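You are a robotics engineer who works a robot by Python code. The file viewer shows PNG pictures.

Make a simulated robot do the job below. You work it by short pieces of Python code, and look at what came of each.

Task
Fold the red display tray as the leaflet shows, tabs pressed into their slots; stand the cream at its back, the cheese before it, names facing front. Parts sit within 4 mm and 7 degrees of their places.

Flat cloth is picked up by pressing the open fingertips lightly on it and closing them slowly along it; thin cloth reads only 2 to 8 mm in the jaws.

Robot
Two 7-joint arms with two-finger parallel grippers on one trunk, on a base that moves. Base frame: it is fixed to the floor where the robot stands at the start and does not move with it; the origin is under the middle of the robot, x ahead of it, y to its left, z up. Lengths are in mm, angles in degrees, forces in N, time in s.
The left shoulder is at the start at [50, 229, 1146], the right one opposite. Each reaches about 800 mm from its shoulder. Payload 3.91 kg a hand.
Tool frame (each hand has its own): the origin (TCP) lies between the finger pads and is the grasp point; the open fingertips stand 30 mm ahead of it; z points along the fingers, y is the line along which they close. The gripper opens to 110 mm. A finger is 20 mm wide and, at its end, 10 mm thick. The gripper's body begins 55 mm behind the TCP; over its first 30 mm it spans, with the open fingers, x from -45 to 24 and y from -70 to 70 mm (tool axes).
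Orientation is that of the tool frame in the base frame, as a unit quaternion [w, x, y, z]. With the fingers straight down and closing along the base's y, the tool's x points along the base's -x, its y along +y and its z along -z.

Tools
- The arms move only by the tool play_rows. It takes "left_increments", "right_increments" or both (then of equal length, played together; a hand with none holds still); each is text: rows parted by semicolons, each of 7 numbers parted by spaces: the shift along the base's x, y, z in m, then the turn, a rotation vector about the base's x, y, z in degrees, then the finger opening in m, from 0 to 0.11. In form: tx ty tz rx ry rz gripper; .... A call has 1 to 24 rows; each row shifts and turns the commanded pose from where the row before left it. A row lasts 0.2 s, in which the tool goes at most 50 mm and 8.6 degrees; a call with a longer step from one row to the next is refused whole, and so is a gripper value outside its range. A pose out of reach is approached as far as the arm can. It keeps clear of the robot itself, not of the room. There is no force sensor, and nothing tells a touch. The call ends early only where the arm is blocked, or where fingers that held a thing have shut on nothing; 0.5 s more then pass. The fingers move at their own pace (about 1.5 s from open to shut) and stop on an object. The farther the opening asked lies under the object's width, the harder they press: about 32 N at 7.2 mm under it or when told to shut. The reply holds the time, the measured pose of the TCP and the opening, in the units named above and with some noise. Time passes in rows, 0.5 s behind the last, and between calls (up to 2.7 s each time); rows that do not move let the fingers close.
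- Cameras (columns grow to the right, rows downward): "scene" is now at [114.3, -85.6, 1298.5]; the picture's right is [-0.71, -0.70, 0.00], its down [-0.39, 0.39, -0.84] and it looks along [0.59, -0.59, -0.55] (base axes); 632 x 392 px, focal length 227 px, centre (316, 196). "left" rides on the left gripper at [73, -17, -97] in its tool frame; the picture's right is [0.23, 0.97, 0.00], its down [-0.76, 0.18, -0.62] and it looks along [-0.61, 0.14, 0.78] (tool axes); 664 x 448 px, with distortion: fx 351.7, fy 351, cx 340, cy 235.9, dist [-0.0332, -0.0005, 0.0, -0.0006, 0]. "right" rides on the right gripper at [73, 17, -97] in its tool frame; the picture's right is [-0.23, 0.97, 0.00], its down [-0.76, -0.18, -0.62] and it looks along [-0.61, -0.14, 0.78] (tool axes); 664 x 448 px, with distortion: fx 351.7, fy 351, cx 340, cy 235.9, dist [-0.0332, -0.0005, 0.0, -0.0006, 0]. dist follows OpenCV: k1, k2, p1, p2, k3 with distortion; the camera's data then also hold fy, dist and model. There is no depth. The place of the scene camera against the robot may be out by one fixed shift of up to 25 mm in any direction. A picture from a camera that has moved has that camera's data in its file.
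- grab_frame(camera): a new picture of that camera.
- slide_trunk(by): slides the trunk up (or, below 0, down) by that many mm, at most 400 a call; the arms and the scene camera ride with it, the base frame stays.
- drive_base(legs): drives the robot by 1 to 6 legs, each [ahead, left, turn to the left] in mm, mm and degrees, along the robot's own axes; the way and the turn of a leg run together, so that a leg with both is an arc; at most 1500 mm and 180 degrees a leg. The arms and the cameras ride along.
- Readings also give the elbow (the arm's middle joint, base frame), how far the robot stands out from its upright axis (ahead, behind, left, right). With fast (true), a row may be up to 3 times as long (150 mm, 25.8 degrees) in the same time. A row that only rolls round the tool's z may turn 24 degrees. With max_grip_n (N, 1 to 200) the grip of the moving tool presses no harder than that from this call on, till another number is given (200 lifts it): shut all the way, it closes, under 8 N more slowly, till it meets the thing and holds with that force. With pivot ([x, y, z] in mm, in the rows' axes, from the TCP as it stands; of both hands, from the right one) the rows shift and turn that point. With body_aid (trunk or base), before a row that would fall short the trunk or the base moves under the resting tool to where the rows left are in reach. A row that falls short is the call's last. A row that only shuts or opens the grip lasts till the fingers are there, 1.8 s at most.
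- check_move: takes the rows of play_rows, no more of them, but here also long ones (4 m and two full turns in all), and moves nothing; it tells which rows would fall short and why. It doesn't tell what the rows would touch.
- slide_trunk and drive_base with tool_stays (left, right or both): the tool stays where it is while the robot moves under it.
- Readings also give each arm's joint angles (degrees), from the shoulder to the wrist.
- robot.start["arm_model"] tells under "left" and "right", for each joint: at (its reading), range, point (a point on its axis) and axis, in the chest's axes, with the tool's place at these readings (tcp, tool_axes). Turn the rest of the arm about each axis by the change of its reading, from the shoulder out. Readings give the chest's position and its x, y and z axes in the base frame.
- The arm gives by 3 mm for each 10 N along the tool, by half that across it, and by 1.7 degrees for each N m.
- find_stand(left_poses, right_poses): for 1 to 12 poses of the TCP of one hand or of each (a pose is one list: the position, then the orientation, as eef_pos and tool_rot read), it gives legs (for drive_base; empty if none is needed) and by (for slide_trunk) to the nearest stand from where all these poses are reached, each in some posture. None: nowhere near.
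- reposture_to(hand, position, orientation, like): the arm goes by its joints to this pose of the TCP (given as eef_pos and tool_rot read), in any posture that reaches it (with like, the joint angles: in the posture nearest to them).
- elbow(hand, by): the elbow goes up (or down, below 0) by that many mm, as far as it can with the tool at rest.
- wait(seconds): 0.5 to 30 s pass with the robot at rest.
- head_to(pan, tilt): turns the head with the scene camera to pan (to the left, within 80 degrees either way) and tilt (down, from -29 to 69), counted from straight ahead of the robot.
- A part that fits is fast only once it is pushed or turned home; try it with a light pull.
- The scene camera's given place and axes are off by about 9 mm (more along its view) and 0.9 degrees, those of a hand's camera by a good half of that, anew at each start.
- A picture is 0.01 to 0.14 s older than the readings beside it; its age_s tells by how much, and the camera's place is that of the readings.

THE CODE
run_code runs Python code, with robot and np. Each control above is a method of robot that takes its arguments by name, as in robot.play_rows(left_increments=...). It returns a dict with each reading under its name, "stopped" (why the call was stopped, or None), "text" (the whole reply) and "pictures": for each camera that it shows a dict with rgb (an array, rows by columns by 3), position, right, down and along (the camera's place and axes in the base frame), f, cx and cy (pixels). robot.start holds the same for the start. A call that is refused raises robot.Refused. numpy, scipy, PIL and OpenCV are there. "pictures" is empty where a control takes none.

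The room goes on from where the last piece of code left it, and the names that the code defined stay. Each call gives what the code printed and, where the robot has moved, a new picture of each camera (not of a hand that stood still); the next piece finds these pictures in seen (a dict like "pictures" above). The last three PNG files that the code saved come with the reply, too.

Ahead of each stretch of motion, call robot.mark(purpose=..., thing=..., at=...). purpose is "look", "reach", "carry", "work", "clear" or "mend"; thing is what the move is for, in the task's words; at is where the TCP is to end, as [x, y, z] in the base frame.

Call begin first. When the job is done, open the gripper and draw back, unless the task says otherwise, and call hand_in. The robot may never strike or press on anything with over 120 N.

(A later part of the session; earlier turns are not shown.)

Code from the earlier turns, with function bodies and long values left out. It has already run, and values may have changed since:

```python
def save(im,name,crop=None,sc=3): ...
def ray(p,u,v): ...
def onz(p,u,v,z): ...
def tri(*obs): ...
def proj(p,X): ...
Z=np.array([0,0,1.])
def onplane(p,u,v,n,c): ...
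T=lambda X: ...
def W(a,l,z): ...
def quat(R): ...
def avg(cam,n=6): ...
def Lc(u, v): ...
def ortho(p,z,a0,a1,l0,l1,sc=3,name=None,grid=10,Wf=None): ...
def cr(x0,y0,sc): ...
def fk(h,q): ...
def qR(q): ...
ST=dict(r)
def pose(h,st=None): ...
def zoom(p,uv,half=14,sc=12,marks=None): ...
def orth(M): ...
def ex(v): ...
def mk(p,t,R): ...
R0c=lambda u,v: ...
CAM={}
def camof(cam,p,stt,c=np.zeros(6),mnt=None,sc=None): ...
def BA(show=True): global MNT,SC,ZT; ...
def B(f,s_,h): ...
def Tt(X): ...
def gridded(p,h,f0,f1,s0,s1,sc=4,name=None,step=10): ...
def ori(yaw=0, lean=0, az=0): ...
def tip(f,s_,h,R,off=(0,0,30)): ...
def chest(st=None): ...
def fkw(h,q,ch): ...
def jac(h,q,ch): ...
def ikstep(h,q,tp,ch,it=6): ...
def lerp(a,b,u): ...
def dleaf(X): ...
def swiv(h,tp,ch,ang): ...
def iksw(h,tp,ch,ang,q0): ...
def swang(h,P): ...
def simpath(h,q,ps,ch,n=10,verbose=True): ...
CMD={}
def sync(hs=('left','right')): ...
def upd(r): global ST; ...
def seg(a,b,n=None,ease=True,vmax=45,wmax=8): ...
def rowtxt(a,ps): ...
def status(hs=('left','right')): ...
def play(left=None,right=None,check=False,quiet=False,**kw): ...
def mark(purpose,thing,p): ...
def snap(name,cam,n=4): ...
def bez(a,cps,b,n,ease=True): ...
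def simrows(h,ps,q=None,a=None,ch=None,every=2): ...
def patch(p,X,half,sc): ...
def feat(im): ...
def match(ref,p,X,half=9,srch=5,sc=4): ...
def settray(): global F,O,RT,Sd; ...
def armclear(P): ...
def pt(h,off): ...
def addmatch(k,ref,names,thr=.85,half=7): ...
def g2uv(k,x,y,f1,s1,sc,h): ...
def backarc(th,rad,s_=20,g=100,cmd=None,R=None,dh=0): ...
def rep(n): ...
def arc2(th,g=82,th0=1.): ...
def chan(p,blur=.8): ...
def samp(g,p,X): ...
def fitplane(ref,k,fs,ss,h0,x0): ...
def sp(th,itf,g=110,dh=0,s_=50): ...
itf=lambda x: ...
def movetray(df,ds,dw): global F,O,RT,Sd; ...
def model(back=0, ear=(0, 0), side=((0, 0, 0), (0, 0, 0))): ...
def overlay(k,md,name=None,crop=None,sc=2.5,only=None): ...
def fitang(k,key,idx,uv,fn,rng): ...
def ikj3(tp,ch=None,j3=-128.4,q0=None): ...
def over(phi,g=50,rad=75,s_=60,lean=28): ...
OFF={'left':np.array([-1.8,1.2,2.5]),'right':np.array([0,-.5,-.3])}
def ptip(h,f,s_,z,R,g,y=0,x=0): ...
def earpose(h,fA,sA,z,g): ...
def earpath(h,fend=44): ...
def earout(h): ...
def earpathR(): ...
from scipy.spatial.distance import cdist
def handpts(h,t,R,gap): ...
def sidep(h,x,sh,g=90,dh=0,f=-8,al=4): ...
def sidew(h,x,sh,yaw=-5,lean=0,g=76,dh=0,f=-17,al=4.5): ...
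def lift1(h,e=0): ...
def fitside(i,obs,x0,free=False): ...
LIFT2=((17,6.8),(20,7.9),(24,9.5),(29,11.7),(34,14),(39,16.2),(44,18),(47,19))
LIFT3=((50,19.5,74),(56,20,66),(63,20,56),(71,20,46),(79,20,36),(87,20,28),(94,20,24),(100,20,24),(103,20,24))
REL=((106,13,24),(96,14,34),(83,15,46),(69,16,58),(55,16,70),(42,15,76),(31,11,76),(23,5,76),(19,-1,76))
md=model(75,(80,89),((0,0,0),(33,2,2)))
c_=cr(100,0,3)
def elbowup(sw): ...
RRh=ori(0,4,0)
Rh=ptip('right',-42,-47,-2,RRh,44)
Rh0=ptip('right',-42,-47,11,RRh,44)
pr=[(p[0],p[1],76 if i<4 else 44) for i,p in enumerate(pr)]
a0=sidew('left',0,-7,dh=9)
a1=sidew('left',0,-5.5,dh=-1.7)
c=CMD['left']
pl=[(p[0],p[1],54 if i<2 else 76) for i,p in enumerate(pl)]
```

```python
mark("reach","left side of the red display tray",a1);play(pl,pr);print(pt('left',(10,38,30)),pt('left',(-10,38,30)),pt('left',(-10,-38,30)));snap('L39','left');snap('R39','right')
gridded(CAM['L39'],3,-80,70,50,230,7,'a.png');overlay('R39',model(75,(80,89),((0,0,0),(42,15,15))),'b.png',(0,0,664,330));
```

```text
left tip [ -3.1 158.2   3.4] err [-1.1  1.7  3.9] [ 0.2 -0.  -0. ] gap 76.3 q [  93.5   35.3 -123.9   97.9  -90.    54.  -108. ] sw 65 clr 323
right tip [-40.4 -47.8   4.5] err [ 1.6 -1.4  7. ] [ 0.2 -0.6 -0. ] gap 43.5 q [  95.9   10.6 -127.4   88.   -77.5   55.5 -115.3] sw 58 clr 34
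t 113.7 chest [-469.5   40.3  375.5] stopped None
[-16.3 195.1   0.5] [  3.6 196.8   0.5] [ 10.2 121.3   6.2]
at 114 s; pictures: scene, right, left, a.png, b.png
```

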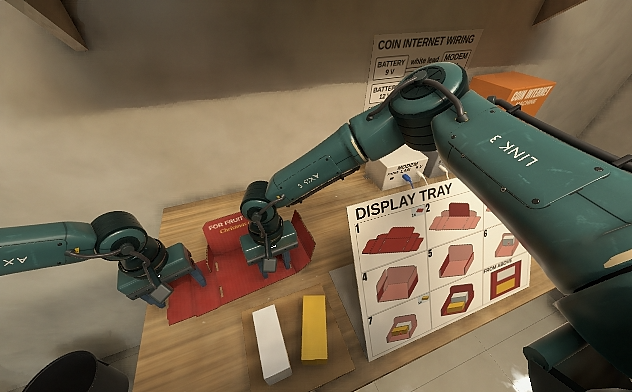

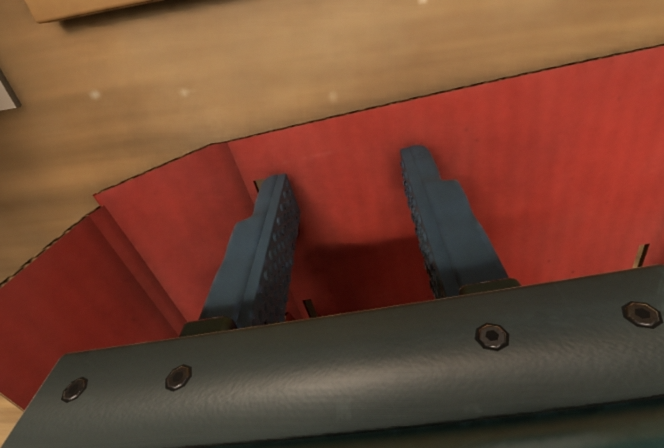

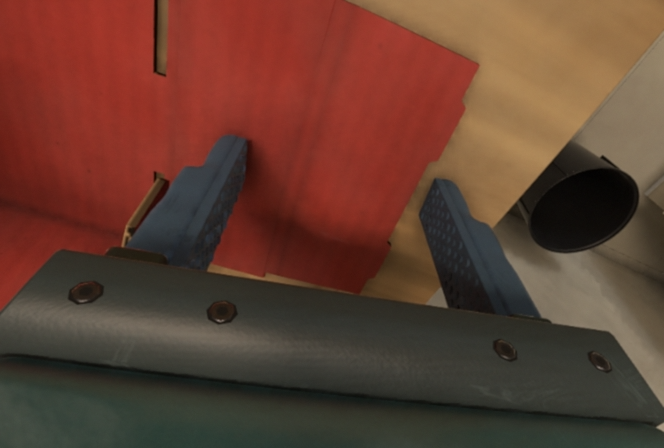

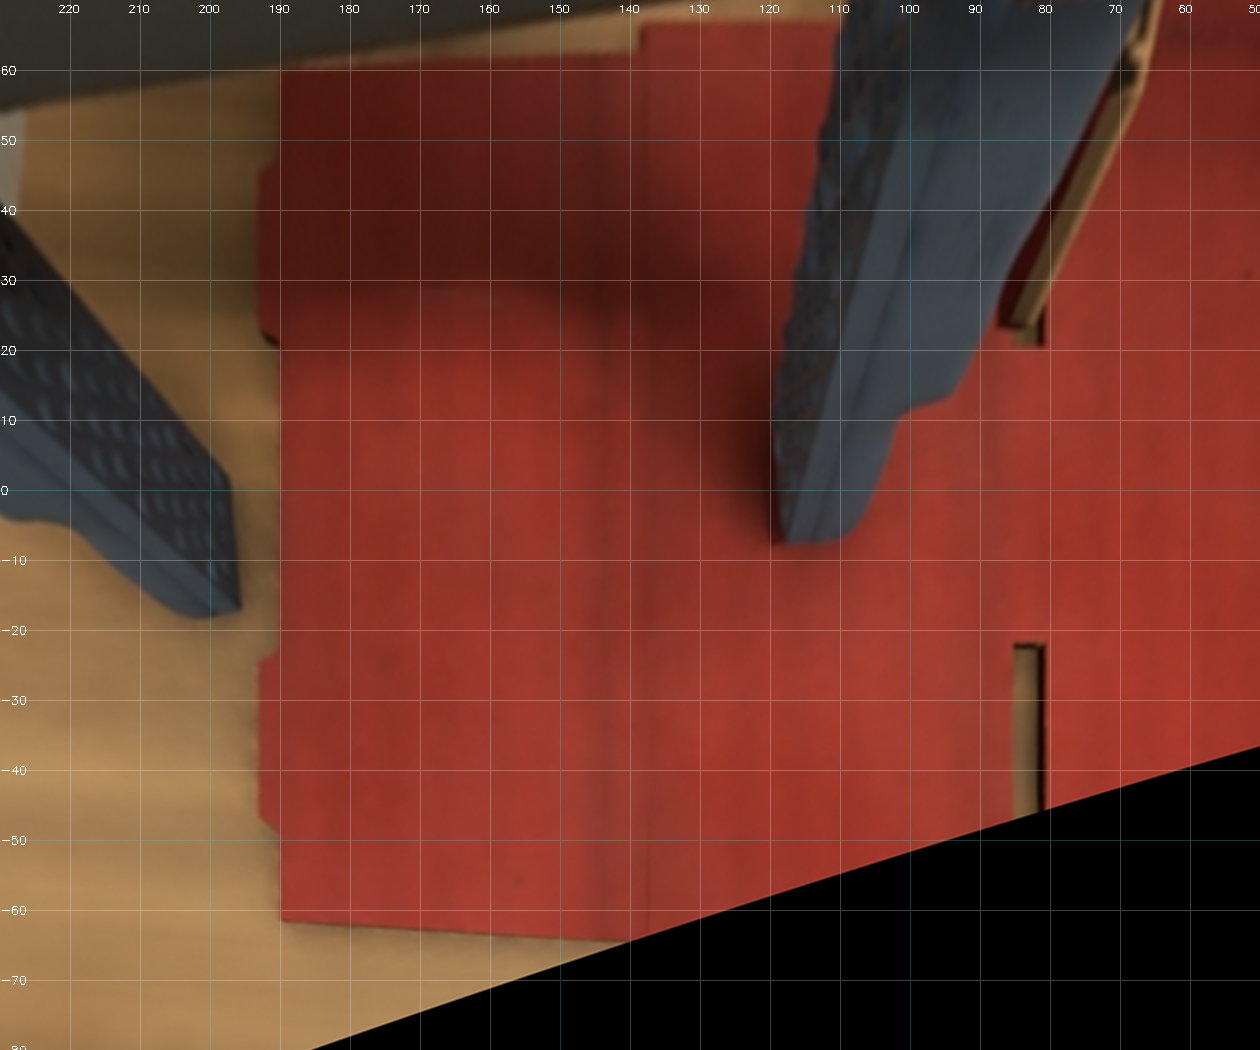

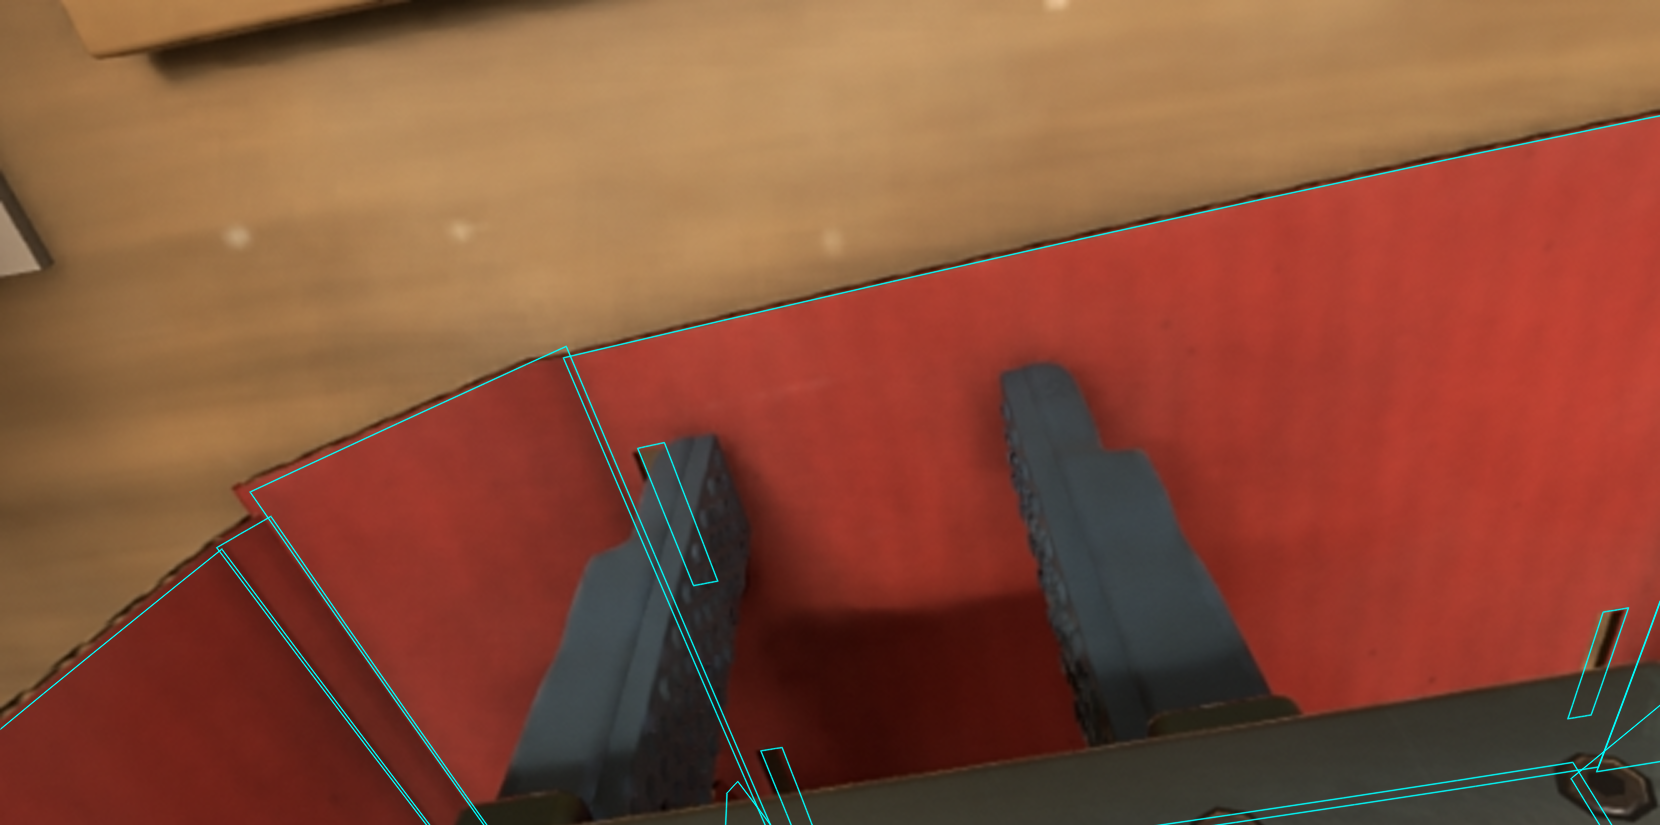

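```python
l1=lift1('left',-.3)
mark("work","left side of the red display tray",l1[-1]);play(l1);print(pt('left',(10,38,30)),pt('left',(-10,38,30)));snap('L40','left')
overlay('L40',model(75,(80,89),((4.6,10,10),(42,15,15))),'a.png',(100,0,560,330),3);
```

```text
left tip [ -9.2 142.4  25. ] err [-3.1  1.6  2.3] [ 0.  -0.1  0.3] gap 76.3 q [  91.1   30.3 -118.    84.5  -69.9   67.9 -129.4] sw 68 clr 331
t 116.6 chest [-469.2   40.3  375.9] stopped None
[-18.6 180.5  24.6] [  0.8 180.   19.5]
at 117 s; pictures: scene, left, a.png
```

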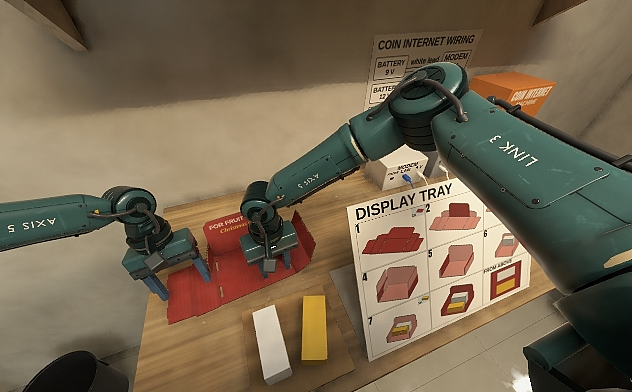

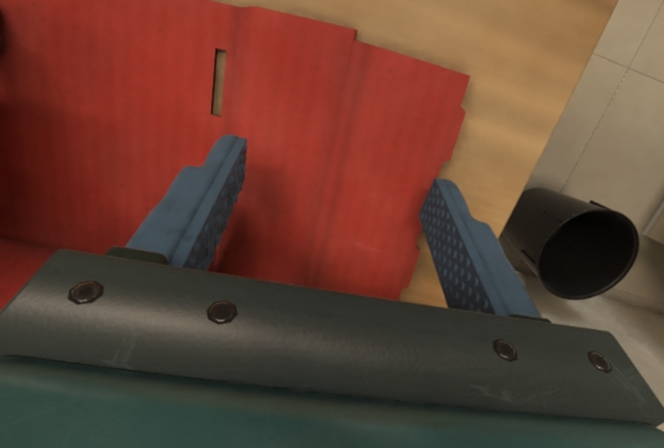

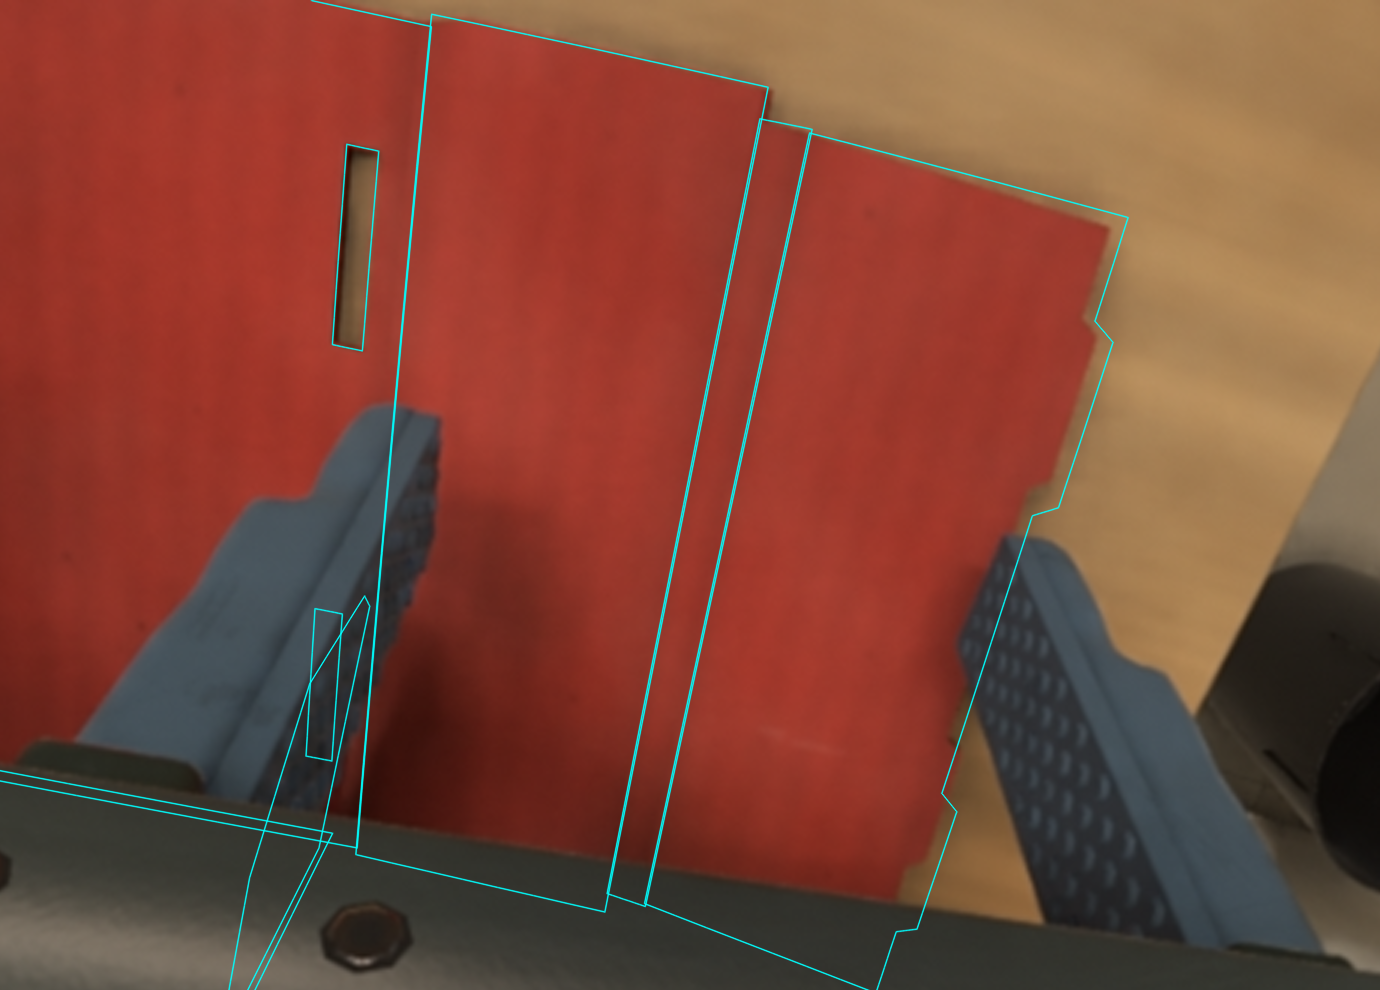

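```python
a0=sidew('left',0,-7,dh=7);a1=sidew('left',0,-5.5,dh=-2.2)
c=CMD['left'];pl=bez(c,[a0[0]+Z*12],a0,5)+seg(a0,a1,2)+[sidew('left',0,-2,dh=-2.2),sidew('left',0,1,dh=-2),sidew('left',0,3.2,dh=-1.5)]
mark("mend","left side of the red display tray",pl[-1]);play(pl);print(pt('left',(10,38,30)),pt('left',(-10,38,30)));snap('L41','left')
i1=overlay('L41',model(75,(80,89),((0,0,0),(42,15,15))),'a.png',(130,0,560,330),3.5);
```

```text
left tip [ -1.9 150.9   2.5] err [0.  3.1 2.8] [ 1.3  0.1 -0.2] gap 77.4 q [  93.5   33.6 -124.    97.2  -90.    54.8 -107.2] sw 65 clr 315
t 118.9 chest [-469.4   40.7  375.9] stopped None
[-15.  187.9   0.4] [  4.9 189.6   0.4]
at 119 s; pictures: scene, left, a.png
```

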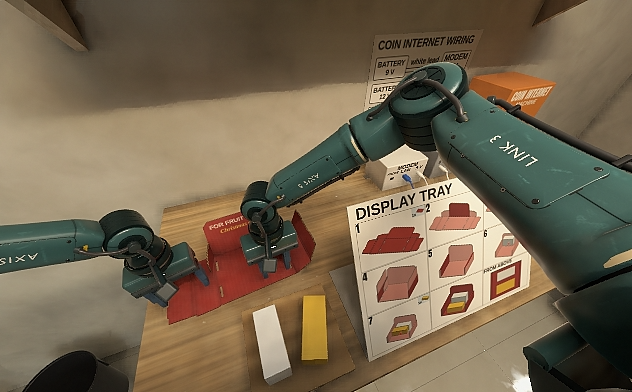

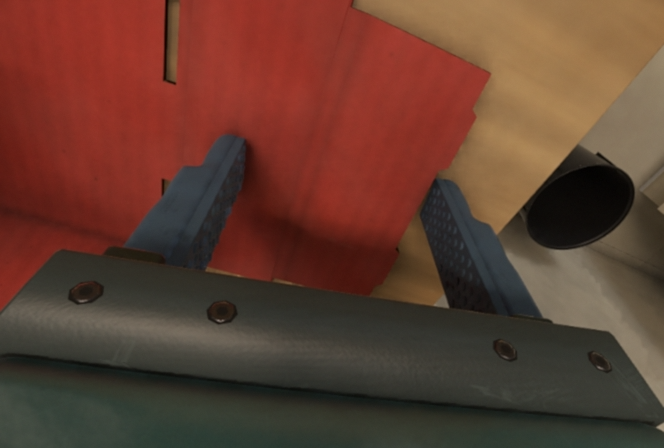

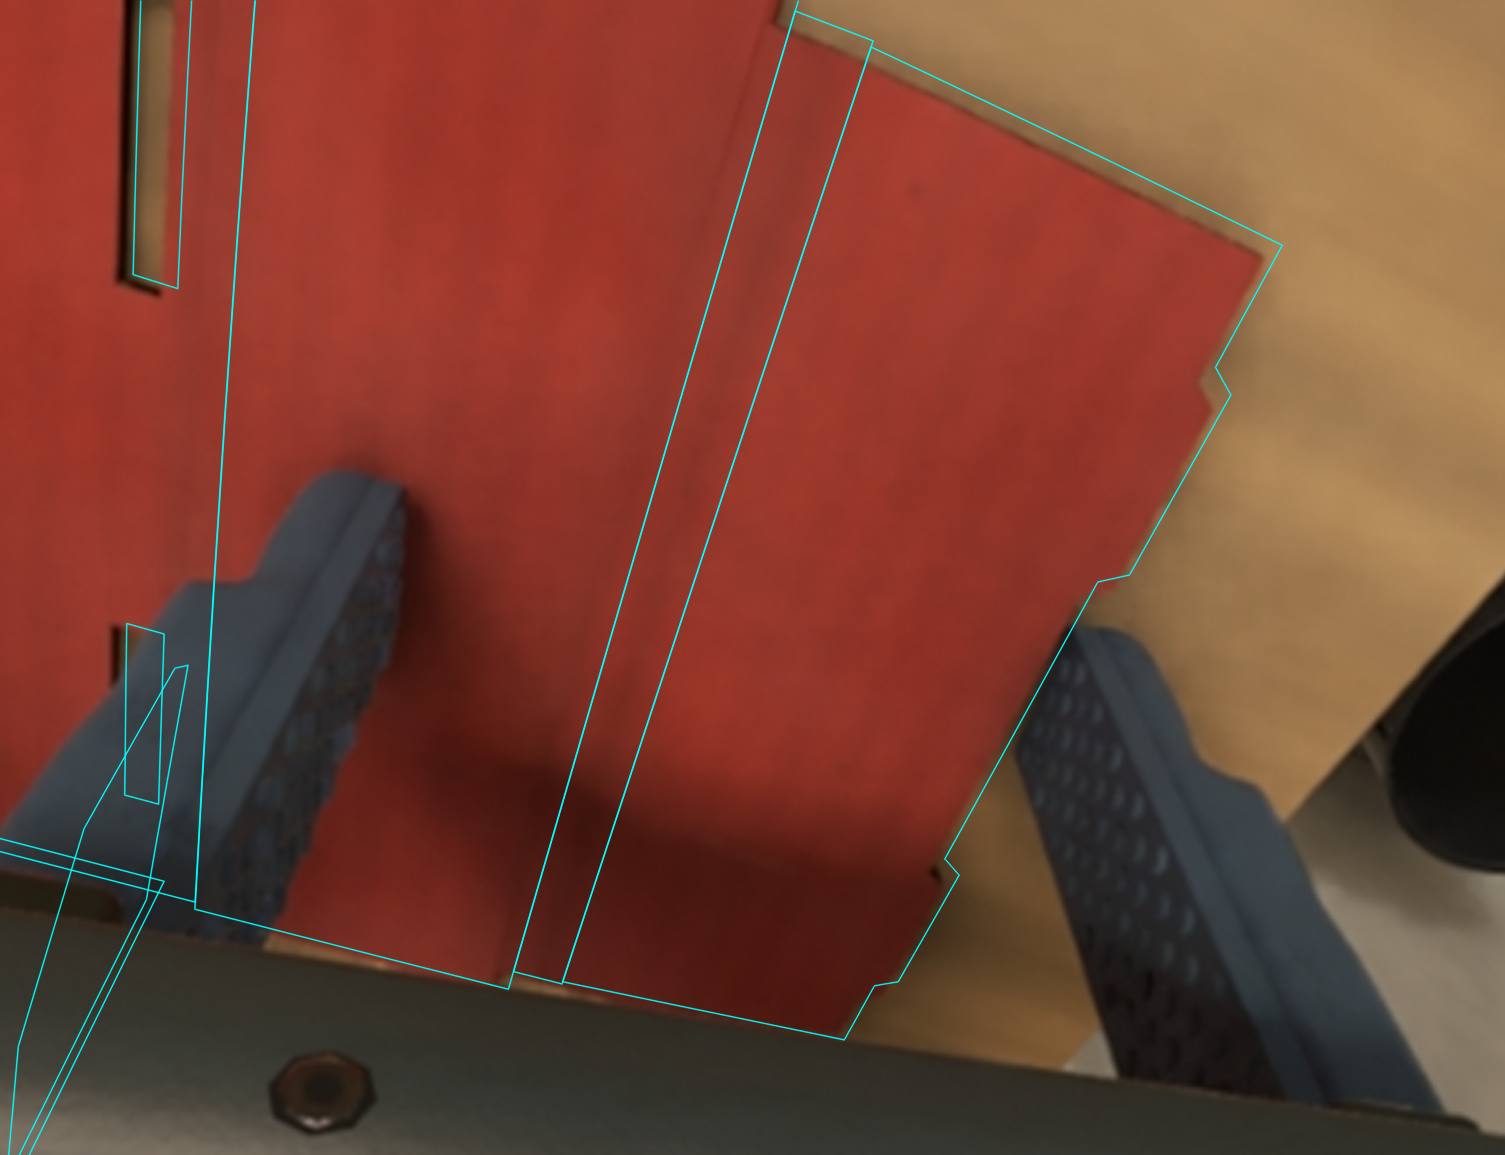

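```python
pl=[sidew('left',0,3.9,dh=0)]+[sidew('left',x,sh,y,l) for x,sh,y,l in((1.2,4.5,-5,0),(3,5,-5,0),(5.5,5.6,-5,0),(6.5,5.9,-5,0))]
mark("work","left side of the red display tray",pl[-1]);play(pl);print(pt('left',(10,38,30)),pt('left',(-10,38,30)));snap('L42','left')
i2=overlay('L42',model(75,(80,89),((2,4,4),(42,15,15))),'a.png',(130,0,560,330),3.5);
```

```text
left tip [ -3.1 150.   12.1] err [-1.2  5.5  0.4] [ 1.   0.3 -0.3] gap 77.8 q [  94.3   33.8 -123.4   97.8  -89.2   55.5 -107.2] sw 65 clr 312
t 120.2 chest [-469.9   39.8  376.2] stopped None
[-16.2 187.    9.8] [  3.7 188.6   9.8]
at 120 s; pictures: scene, left, a.png
```

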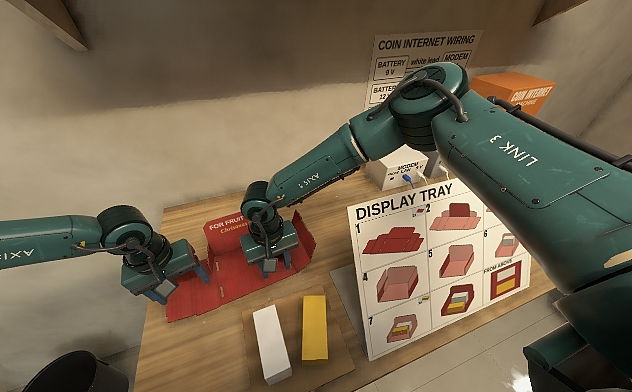

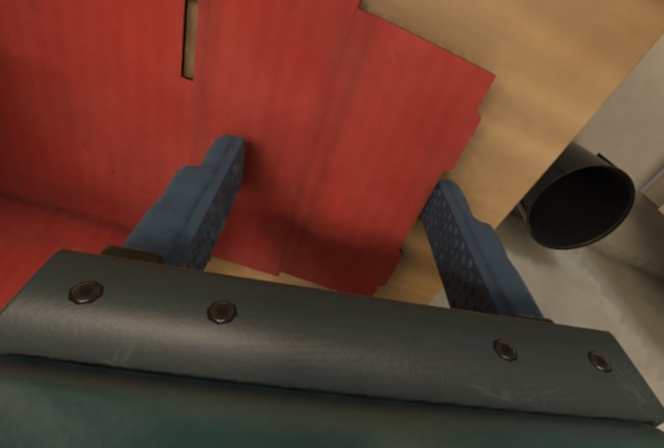

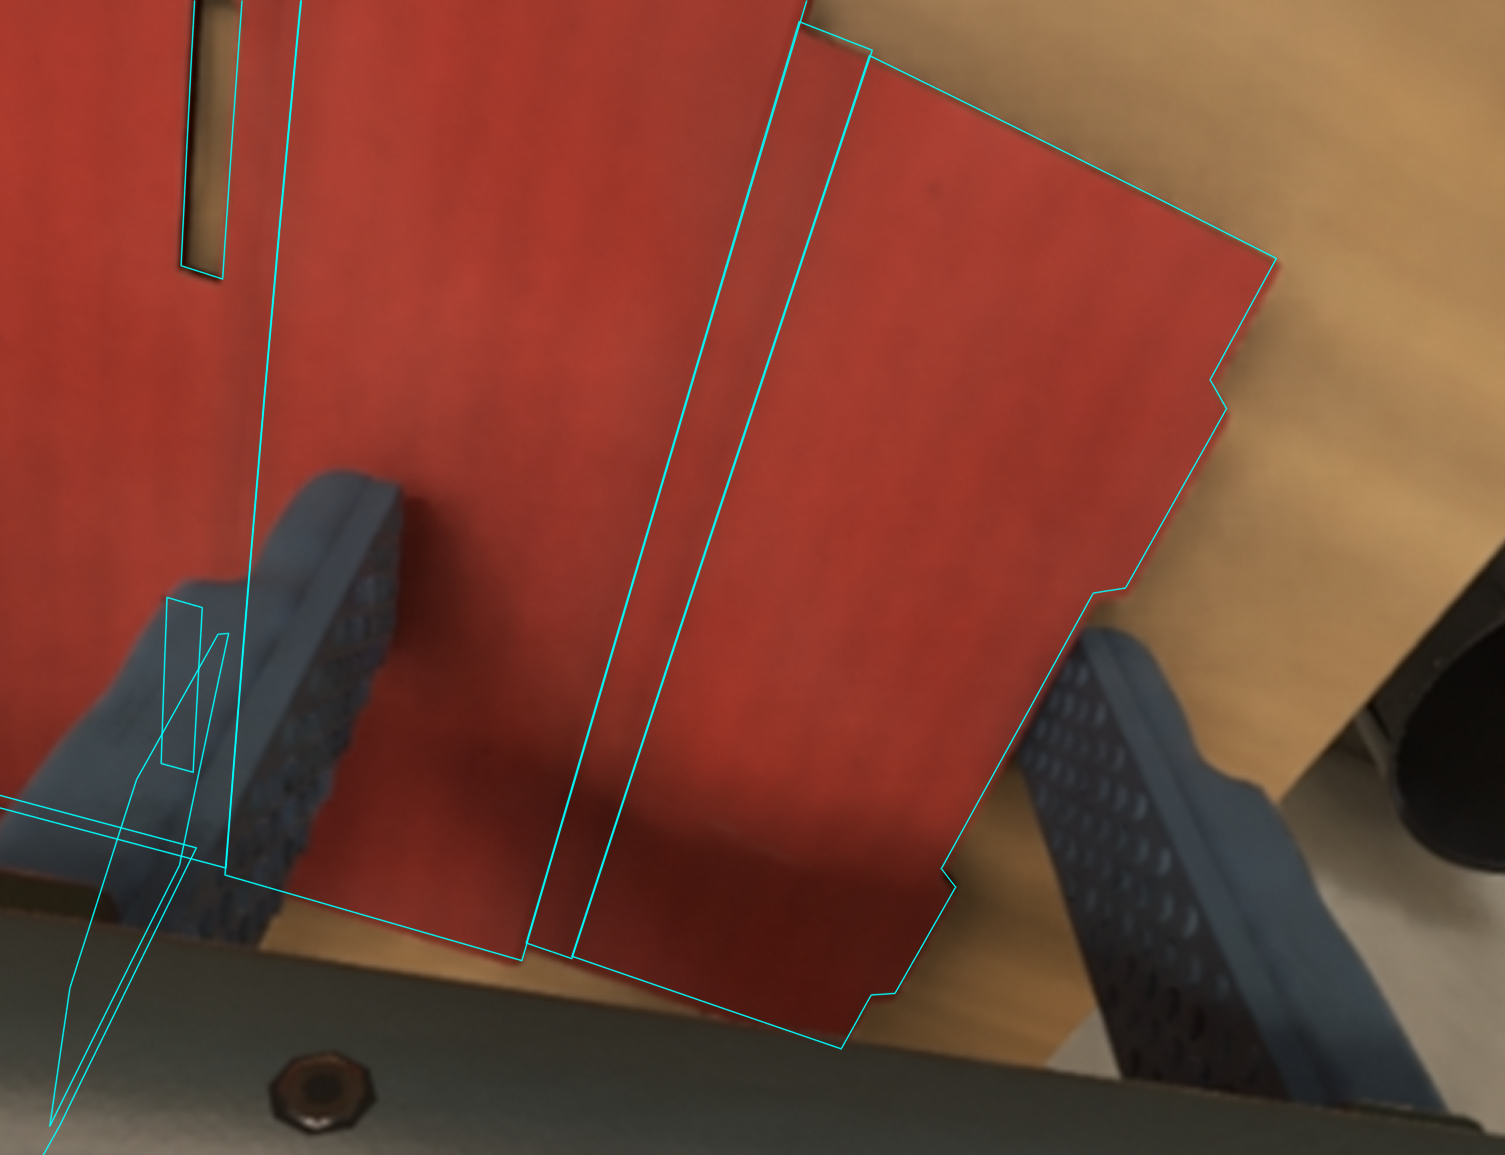

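```python
pl=[sidew('left',x,sh,y,l) for x,sh,y,l in((6.8,6,-5,1),(7.2,6.1,-5,3),(7.6,6.2,-5,5.5),(8,6.2,-5,8),(8.4,6.3,-4.5,10.5),(8.8,6.3,-3.5,12.5),(9.2,6.4,-2,14),(9.8,6.4,0,15),(10.8,6.4,1.5,15),(12,6.5,2,15))]
mark("work","left side of the red display tray",pl[-1]);play(pl);print(pt('left',(10,38,30)),pt('left',(-10,38,30)));snap('L43','left')
i2=overlay('L43',model(75,(80,89),((3,8,8),(42,15,15))),'a.png',(130,0,560,330),3.5);
```

```text
left tip [ -6.2 146.   17.9] err [-0.1  4.8  0.2] [ 0.9 -0.1 -0. ] gap 77.8 q [  89.6   30.1 -117.1   83.3  -71.4   68.8 -129.5] sw 69 clr 332
t 122.6 chest [-470.1   39.6  376.2] stopped None
[-15.3 184.2  18.2] [  4.1 183.6  13.1]
at 123 s; pictures: scene, left, a.png
```

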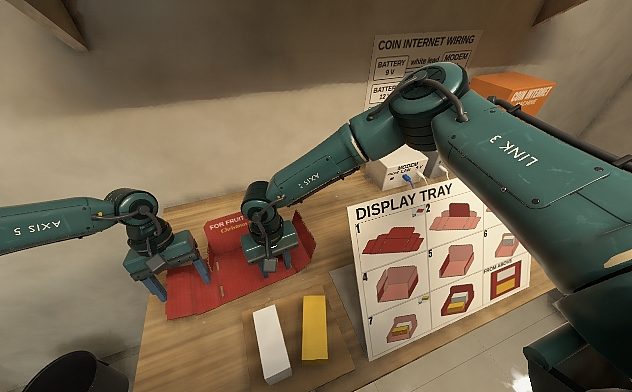

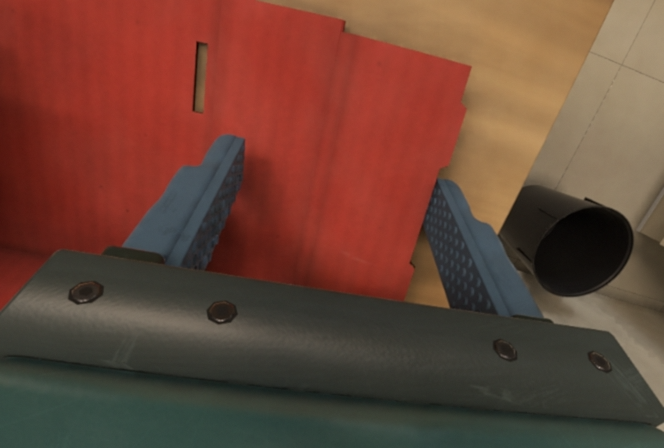

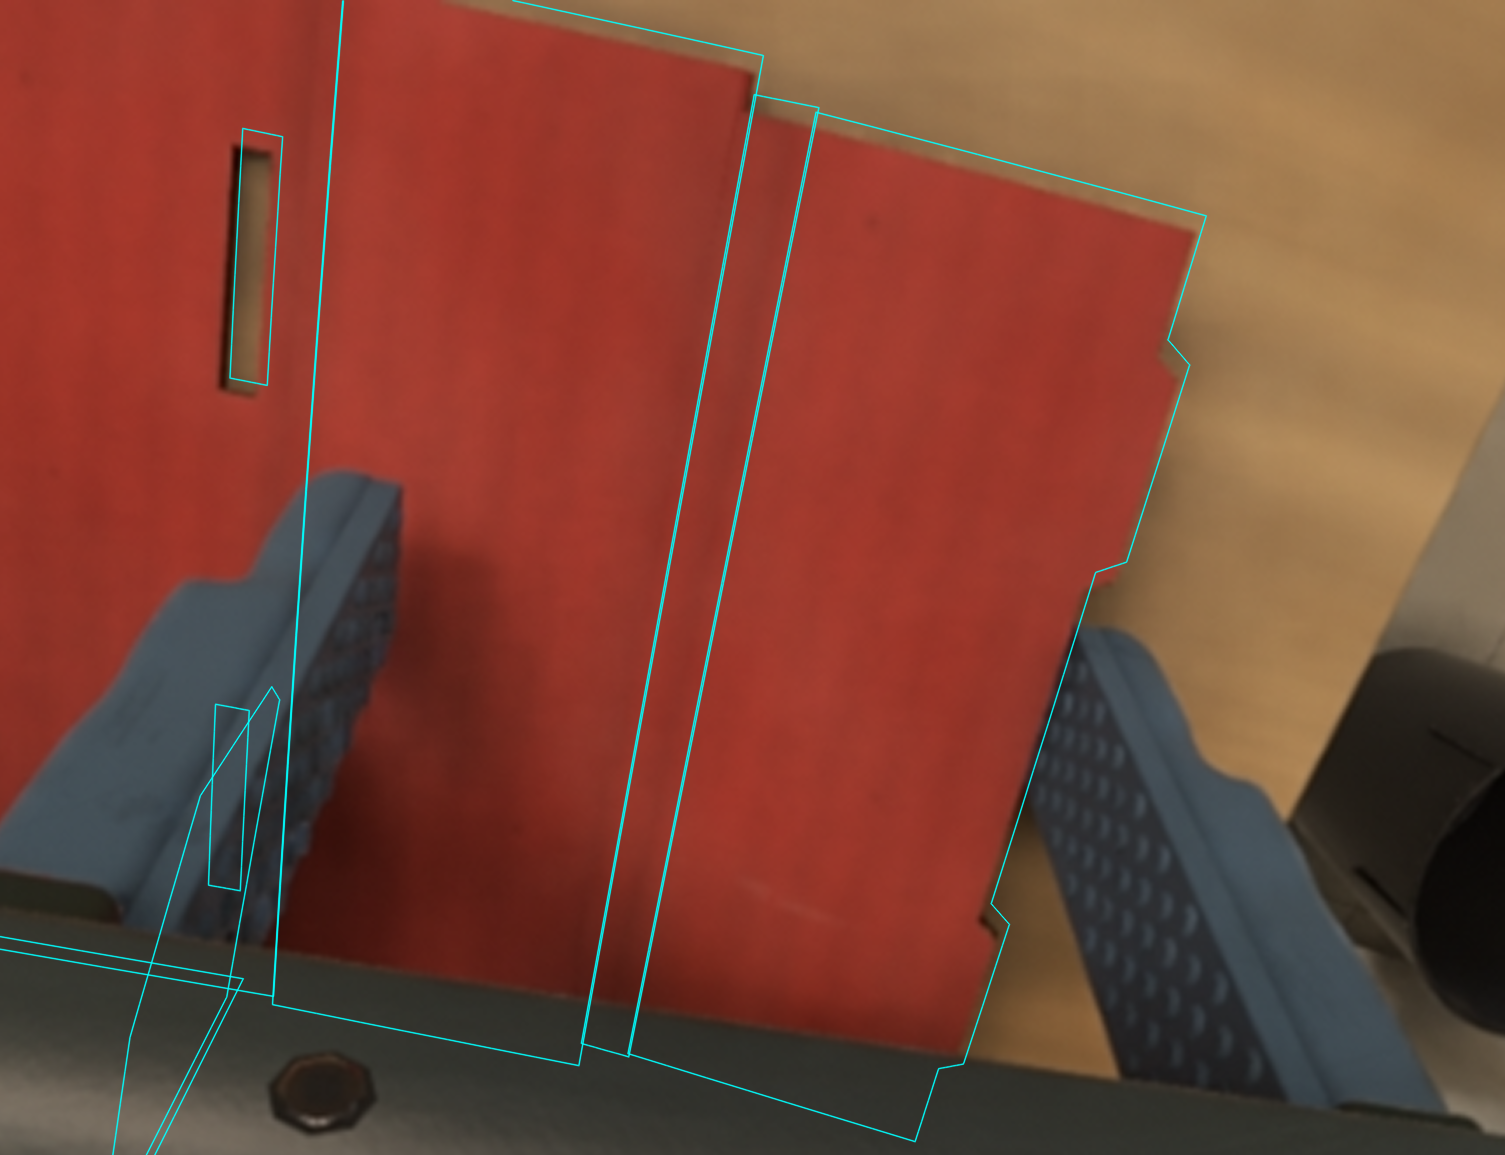

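```python
pl=[sidew('left',x,sh+1,2,15) for x,sh in((14,6.1),)+LIFT2[:-1]]+[sidew('left',x,sh,2,15,g) for x,sh,g in LIFT3[:-1]+((105,17,20),(108,14,20),(110,13,20))]
print([round(cdist(handpts('right',*CMD['right']),handpts('left',*b)).min()) for b in pl])
t=play(pl,check=True);print(t)
if t.startswith('every'):
    mark("work","left side of the red display tray",pl[-1]);play(pl);snap('L44','left');snap('R44','right');snap('S44','scene')
    md=model(75,(85,89),((80,36,36),(42,15,15)))
    overlay('L44',md,'a.png',(100,0,600,330),3);overlay('S44',md,'b.png',(160,190,320,330),8);
```

```text
[73, 71, 69, 65, 59, 53, 47, 41, 37, 36, 36, 35, 33, 31, 29, 24, 20, 16, 14]
every row is in reach
left tip [-7.5 49.  80.3] err [-1.8 -0.1  3. ] [ 0.2 -0.1  0. ] gap 19.9 q [  94.5   18.  -112.7   79.2  -65.4   73.7 -121.9] sw 70 clr 254
t 127.0 chest [-470.5   40.3  374.1] stopped None
at 127 s; pictures: scene, left, a.png, b.png
```

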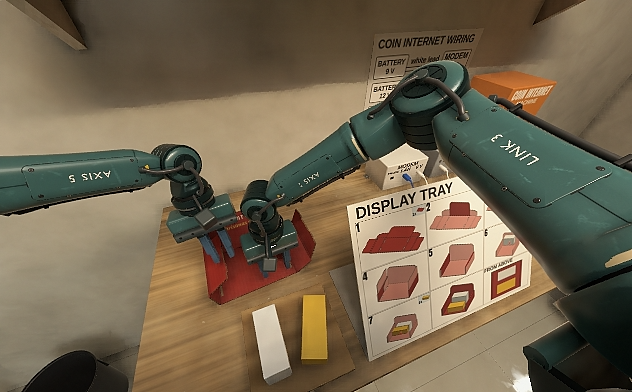

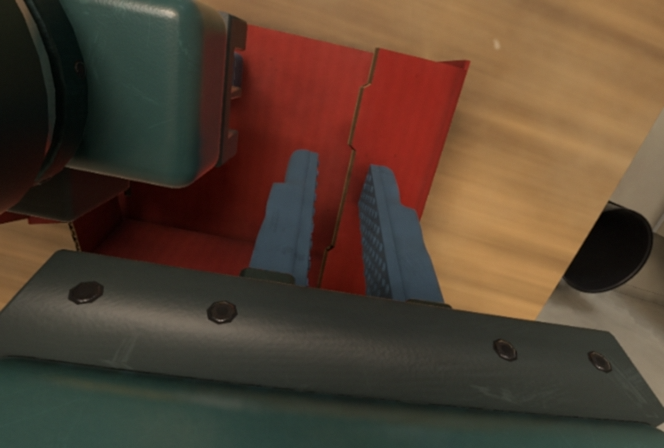

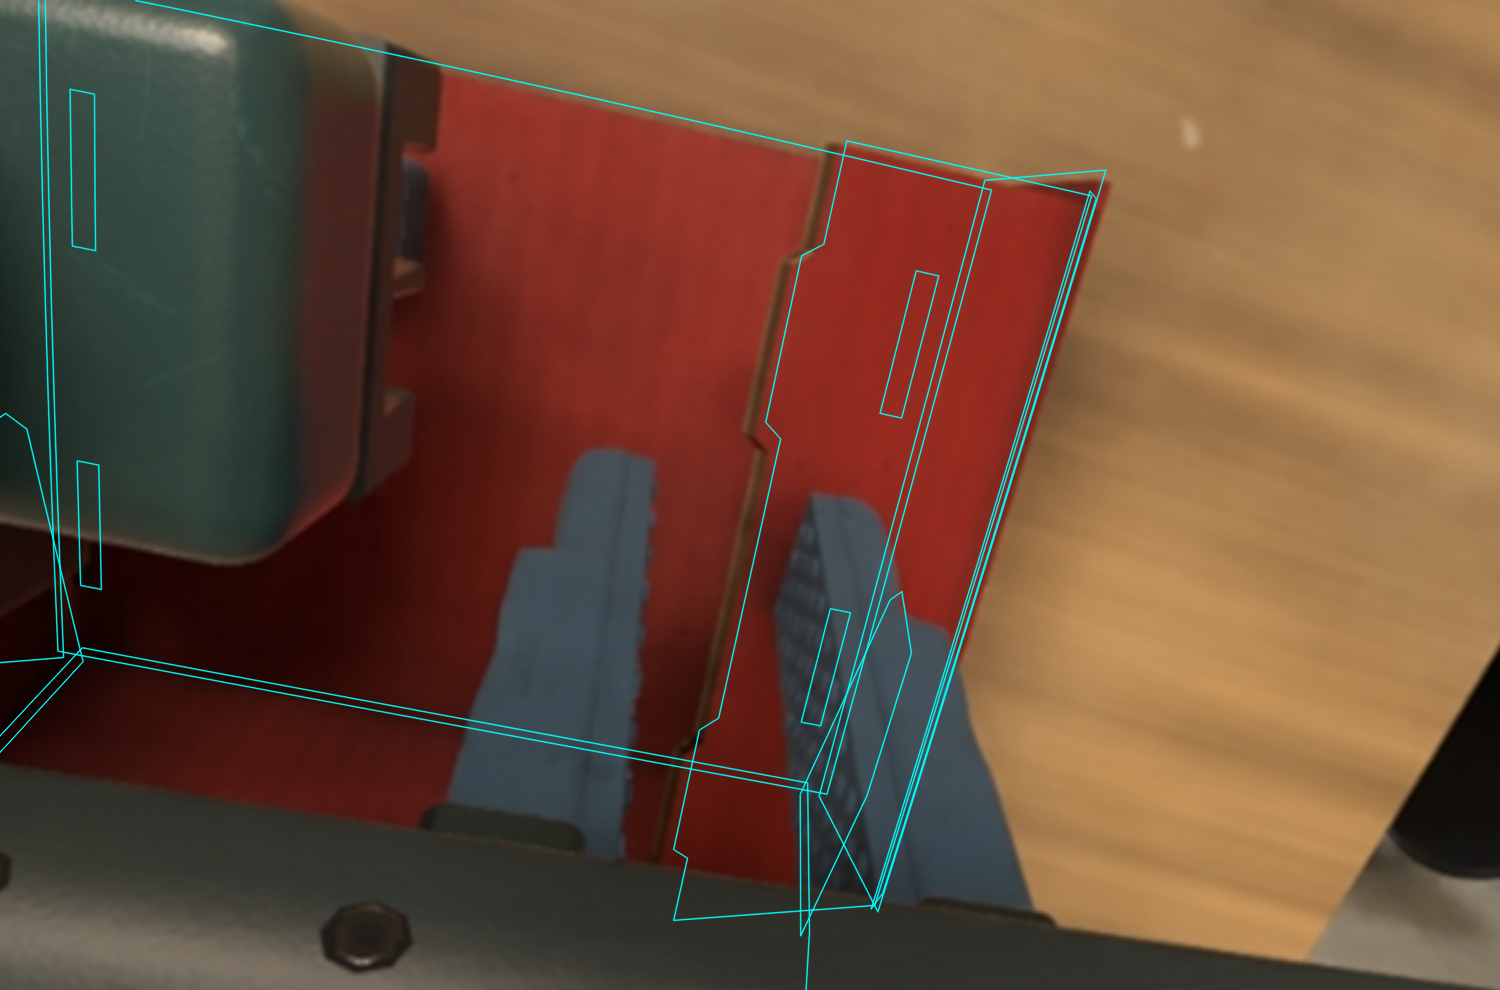

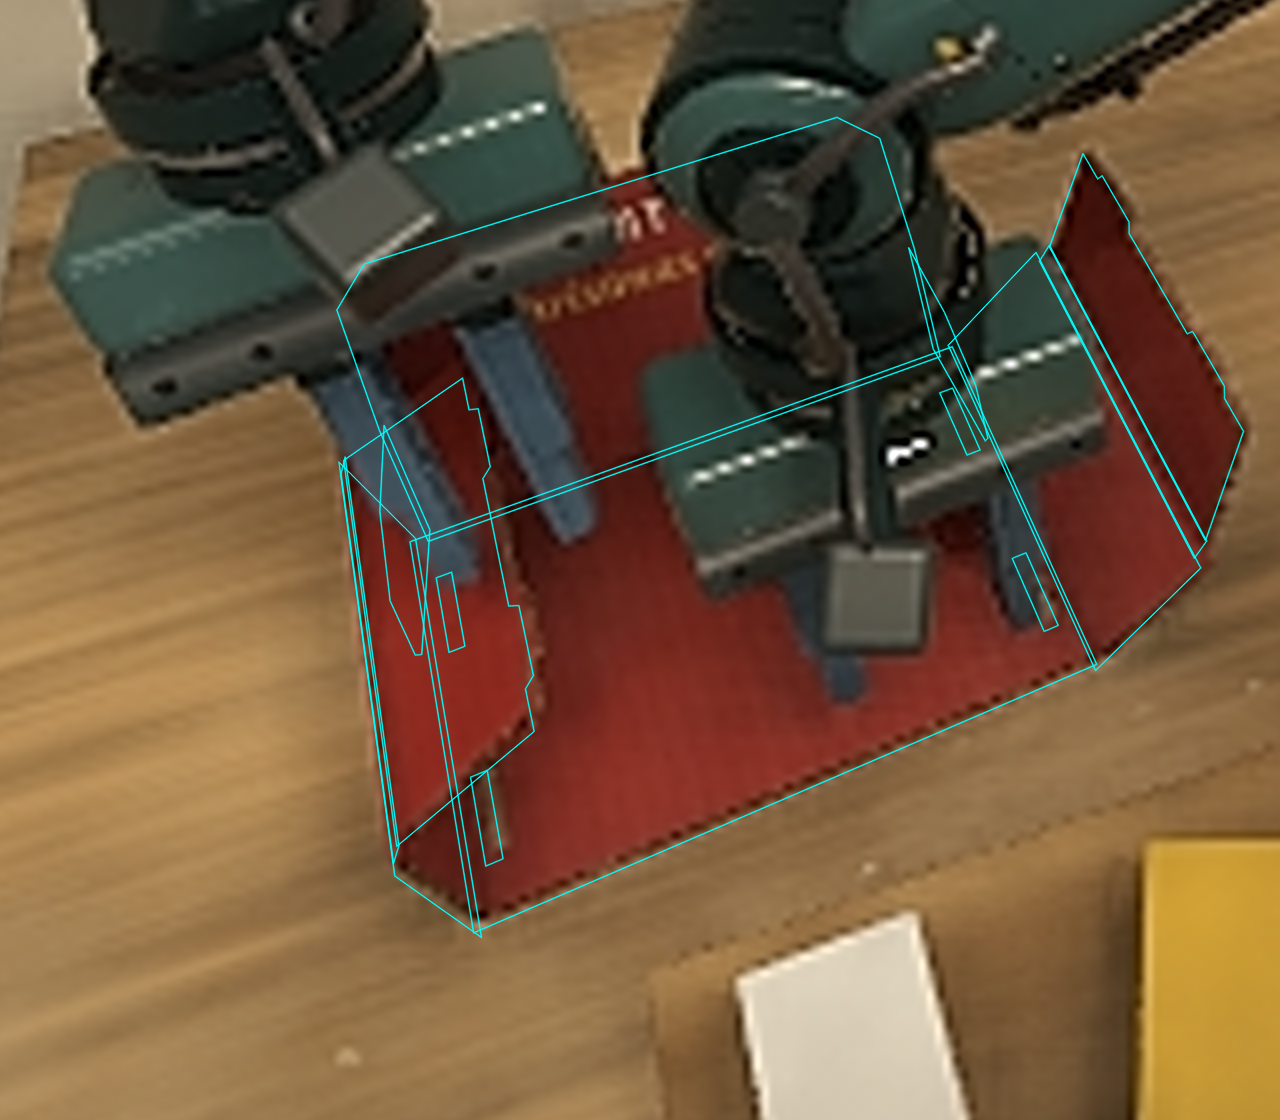

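```python
def rollp(h,u,z,g,be,back=False,f=-2):
    sg=1 if h=='left' else -1
    return ptip(h,f,sg*u,z,ori(0,be,90*sg),g,y=-sg*(g/2+(10 if back else 0)))
def rollpath(h,tab):
    out=[]
    for t1,ps,be,clr in tab:
        e=lambda a:np.array([np.cos(np.radians(a)),np.sin(np.radians(a))])
        c2=np.array([90,1.5])+47.3*e(t1)+7.5*e((t1+ps)/2);back=ps<180-be
        c=c2+(36 if back else 26)*e(ps)+1.5*e(ps-90)
        pad=c+(10*e(-be) if back else 0)
        if clr is None: g=46
        else:
            g=30
            for _ in range(4): g=(91.5+clr+(pad[1]-g*np.sin(np.radians(be))-1.5)/np.tan(np.radians(t1))-pad[0])/np.cos(np.radians(be))
        out.append(rollp(h,pad[0],pad[1],round(g,1),be))
    return out
ROLL=[(40,68,15,None),(44,76,15,None),(51,90,15,None),(59,106,15,None),(68,124,15,None),(77,142,15,None),(84,158,15,None),(88,172,15,8),(90,186,15,3),(91,200,15,1),(91,212,14,.5),(91,222,12,.5),(91,232,9.5,.5),(91,241,7,.5),(90.5,250,4,.5),(90,258,1.5,.3),(90,270,0,0)]
for p in rollpath('left',ROLL): print(Tt(p[0]+p[1]@[0,-p[2]/2,30])+OFF['left'],Tt(p[0]+p[1]@[0,p[2]/2,30])+OFF['left'],p[2],round(cdist(handpts('right',*CMD['right']),handpts('left',*p)).min()))
pl=[sidew('left',x,sh,2,l,20) for x,sh,l in((106,13,14.5),(97,13,13),(85,12.5,11),(73,11,9),(63,8,7),(57,2,5))]
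h1=rollp('left',135,97,30,9,True);h2=rollp('left',156,92,44,13,True);h3=rollp('left',157,80,46,15,True);h4=rollp('left',153,72,46,15,True)
pl+=[h1,h2,h3,h4];simrows('left',pl,every=0)
t=play(pl,check=True);print(t)
if t.startswith('every'):
    mark("reach","left inner wall of the red display tray",pl[-1]);play(pl);snap('L45','left');snap('R45','right');snap('S45','scene')
    md=model(75,(82,89),((42,15,15),(42,15,15)))
    overlay('L45',md,'a.png',(0,0,500,330),3);overlay('S45',md,'b.png',(160,190,320,330),8);overlay('R45',md,'c.png',(0,0,664,330));
```

```text
[ -2.  155.2  68.2] [ -2.  199.6  56.3] 46 129
[ -2.  147.6  72.8] [ -2.  192.   60.9] 46 121
[ -2.  133.4  78.7] [ -2.  177.9  66.8] 46 107
[ -2.  116.5  81.9] [ -2. 161.  70.] 46 90
[-2.  97.7 80.9] [ -2.  142.1  69. ] 46 71
[-2.  80.4 75.4] [ -2.  124.8  63.5] 46 54
[-2.  67.9 67.3] [ -2.  112.4  55.4] 46 43
[-2.  61.3 59.6] [ -2.  101.2  48.9] 41.3 34
[-2.  58.4 52.6] [-2.  94.5 42.9] 37.4 28
[-2.  58.  45.6] [-2.  91.9 36.5] 35.0 25
[-2.  59.7 39.9] [-2.  91.5 32. ] 32.7 24
[-2.  62.  35.5] [-2.  91.5 29.2] 30.2 24
[-2.  64.9 31.6] [-2.  91.6 27.1] 27.1 24
[-2.  68.  28.6] [-2.  91.6 25.7] 23.8 21
[-2.  71.9 26.1] [-2.  91.8 24.8] 20.0 17
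[-2.  75.7 24.5] [-2.  91.8 24. ] 16.1 14
[-2.  81.  22.8] [-2.  91.5 22.8] 10.5 14
left min [259.8 206.1  -0.1 -31.6  -7.1] q [  97.4   49.2 -118.6  103.   -80.6   54.1 -126.6] sw 71
every row is in reach
left tip [ -2.2 182.9  61.7] err [-2.  -0.7  0.7] [ 0.2 -0.3 -0.2] gap 45.6 q [  97.3   49.2 -119.3  103.7  -81.5   53.2 -125.8] sw 71 clr 382
t 129.5 chest [-469.8   39.4  380.1] stopped None
at 129 s; pictures: scene, left, a.png, b.png, c.png
```

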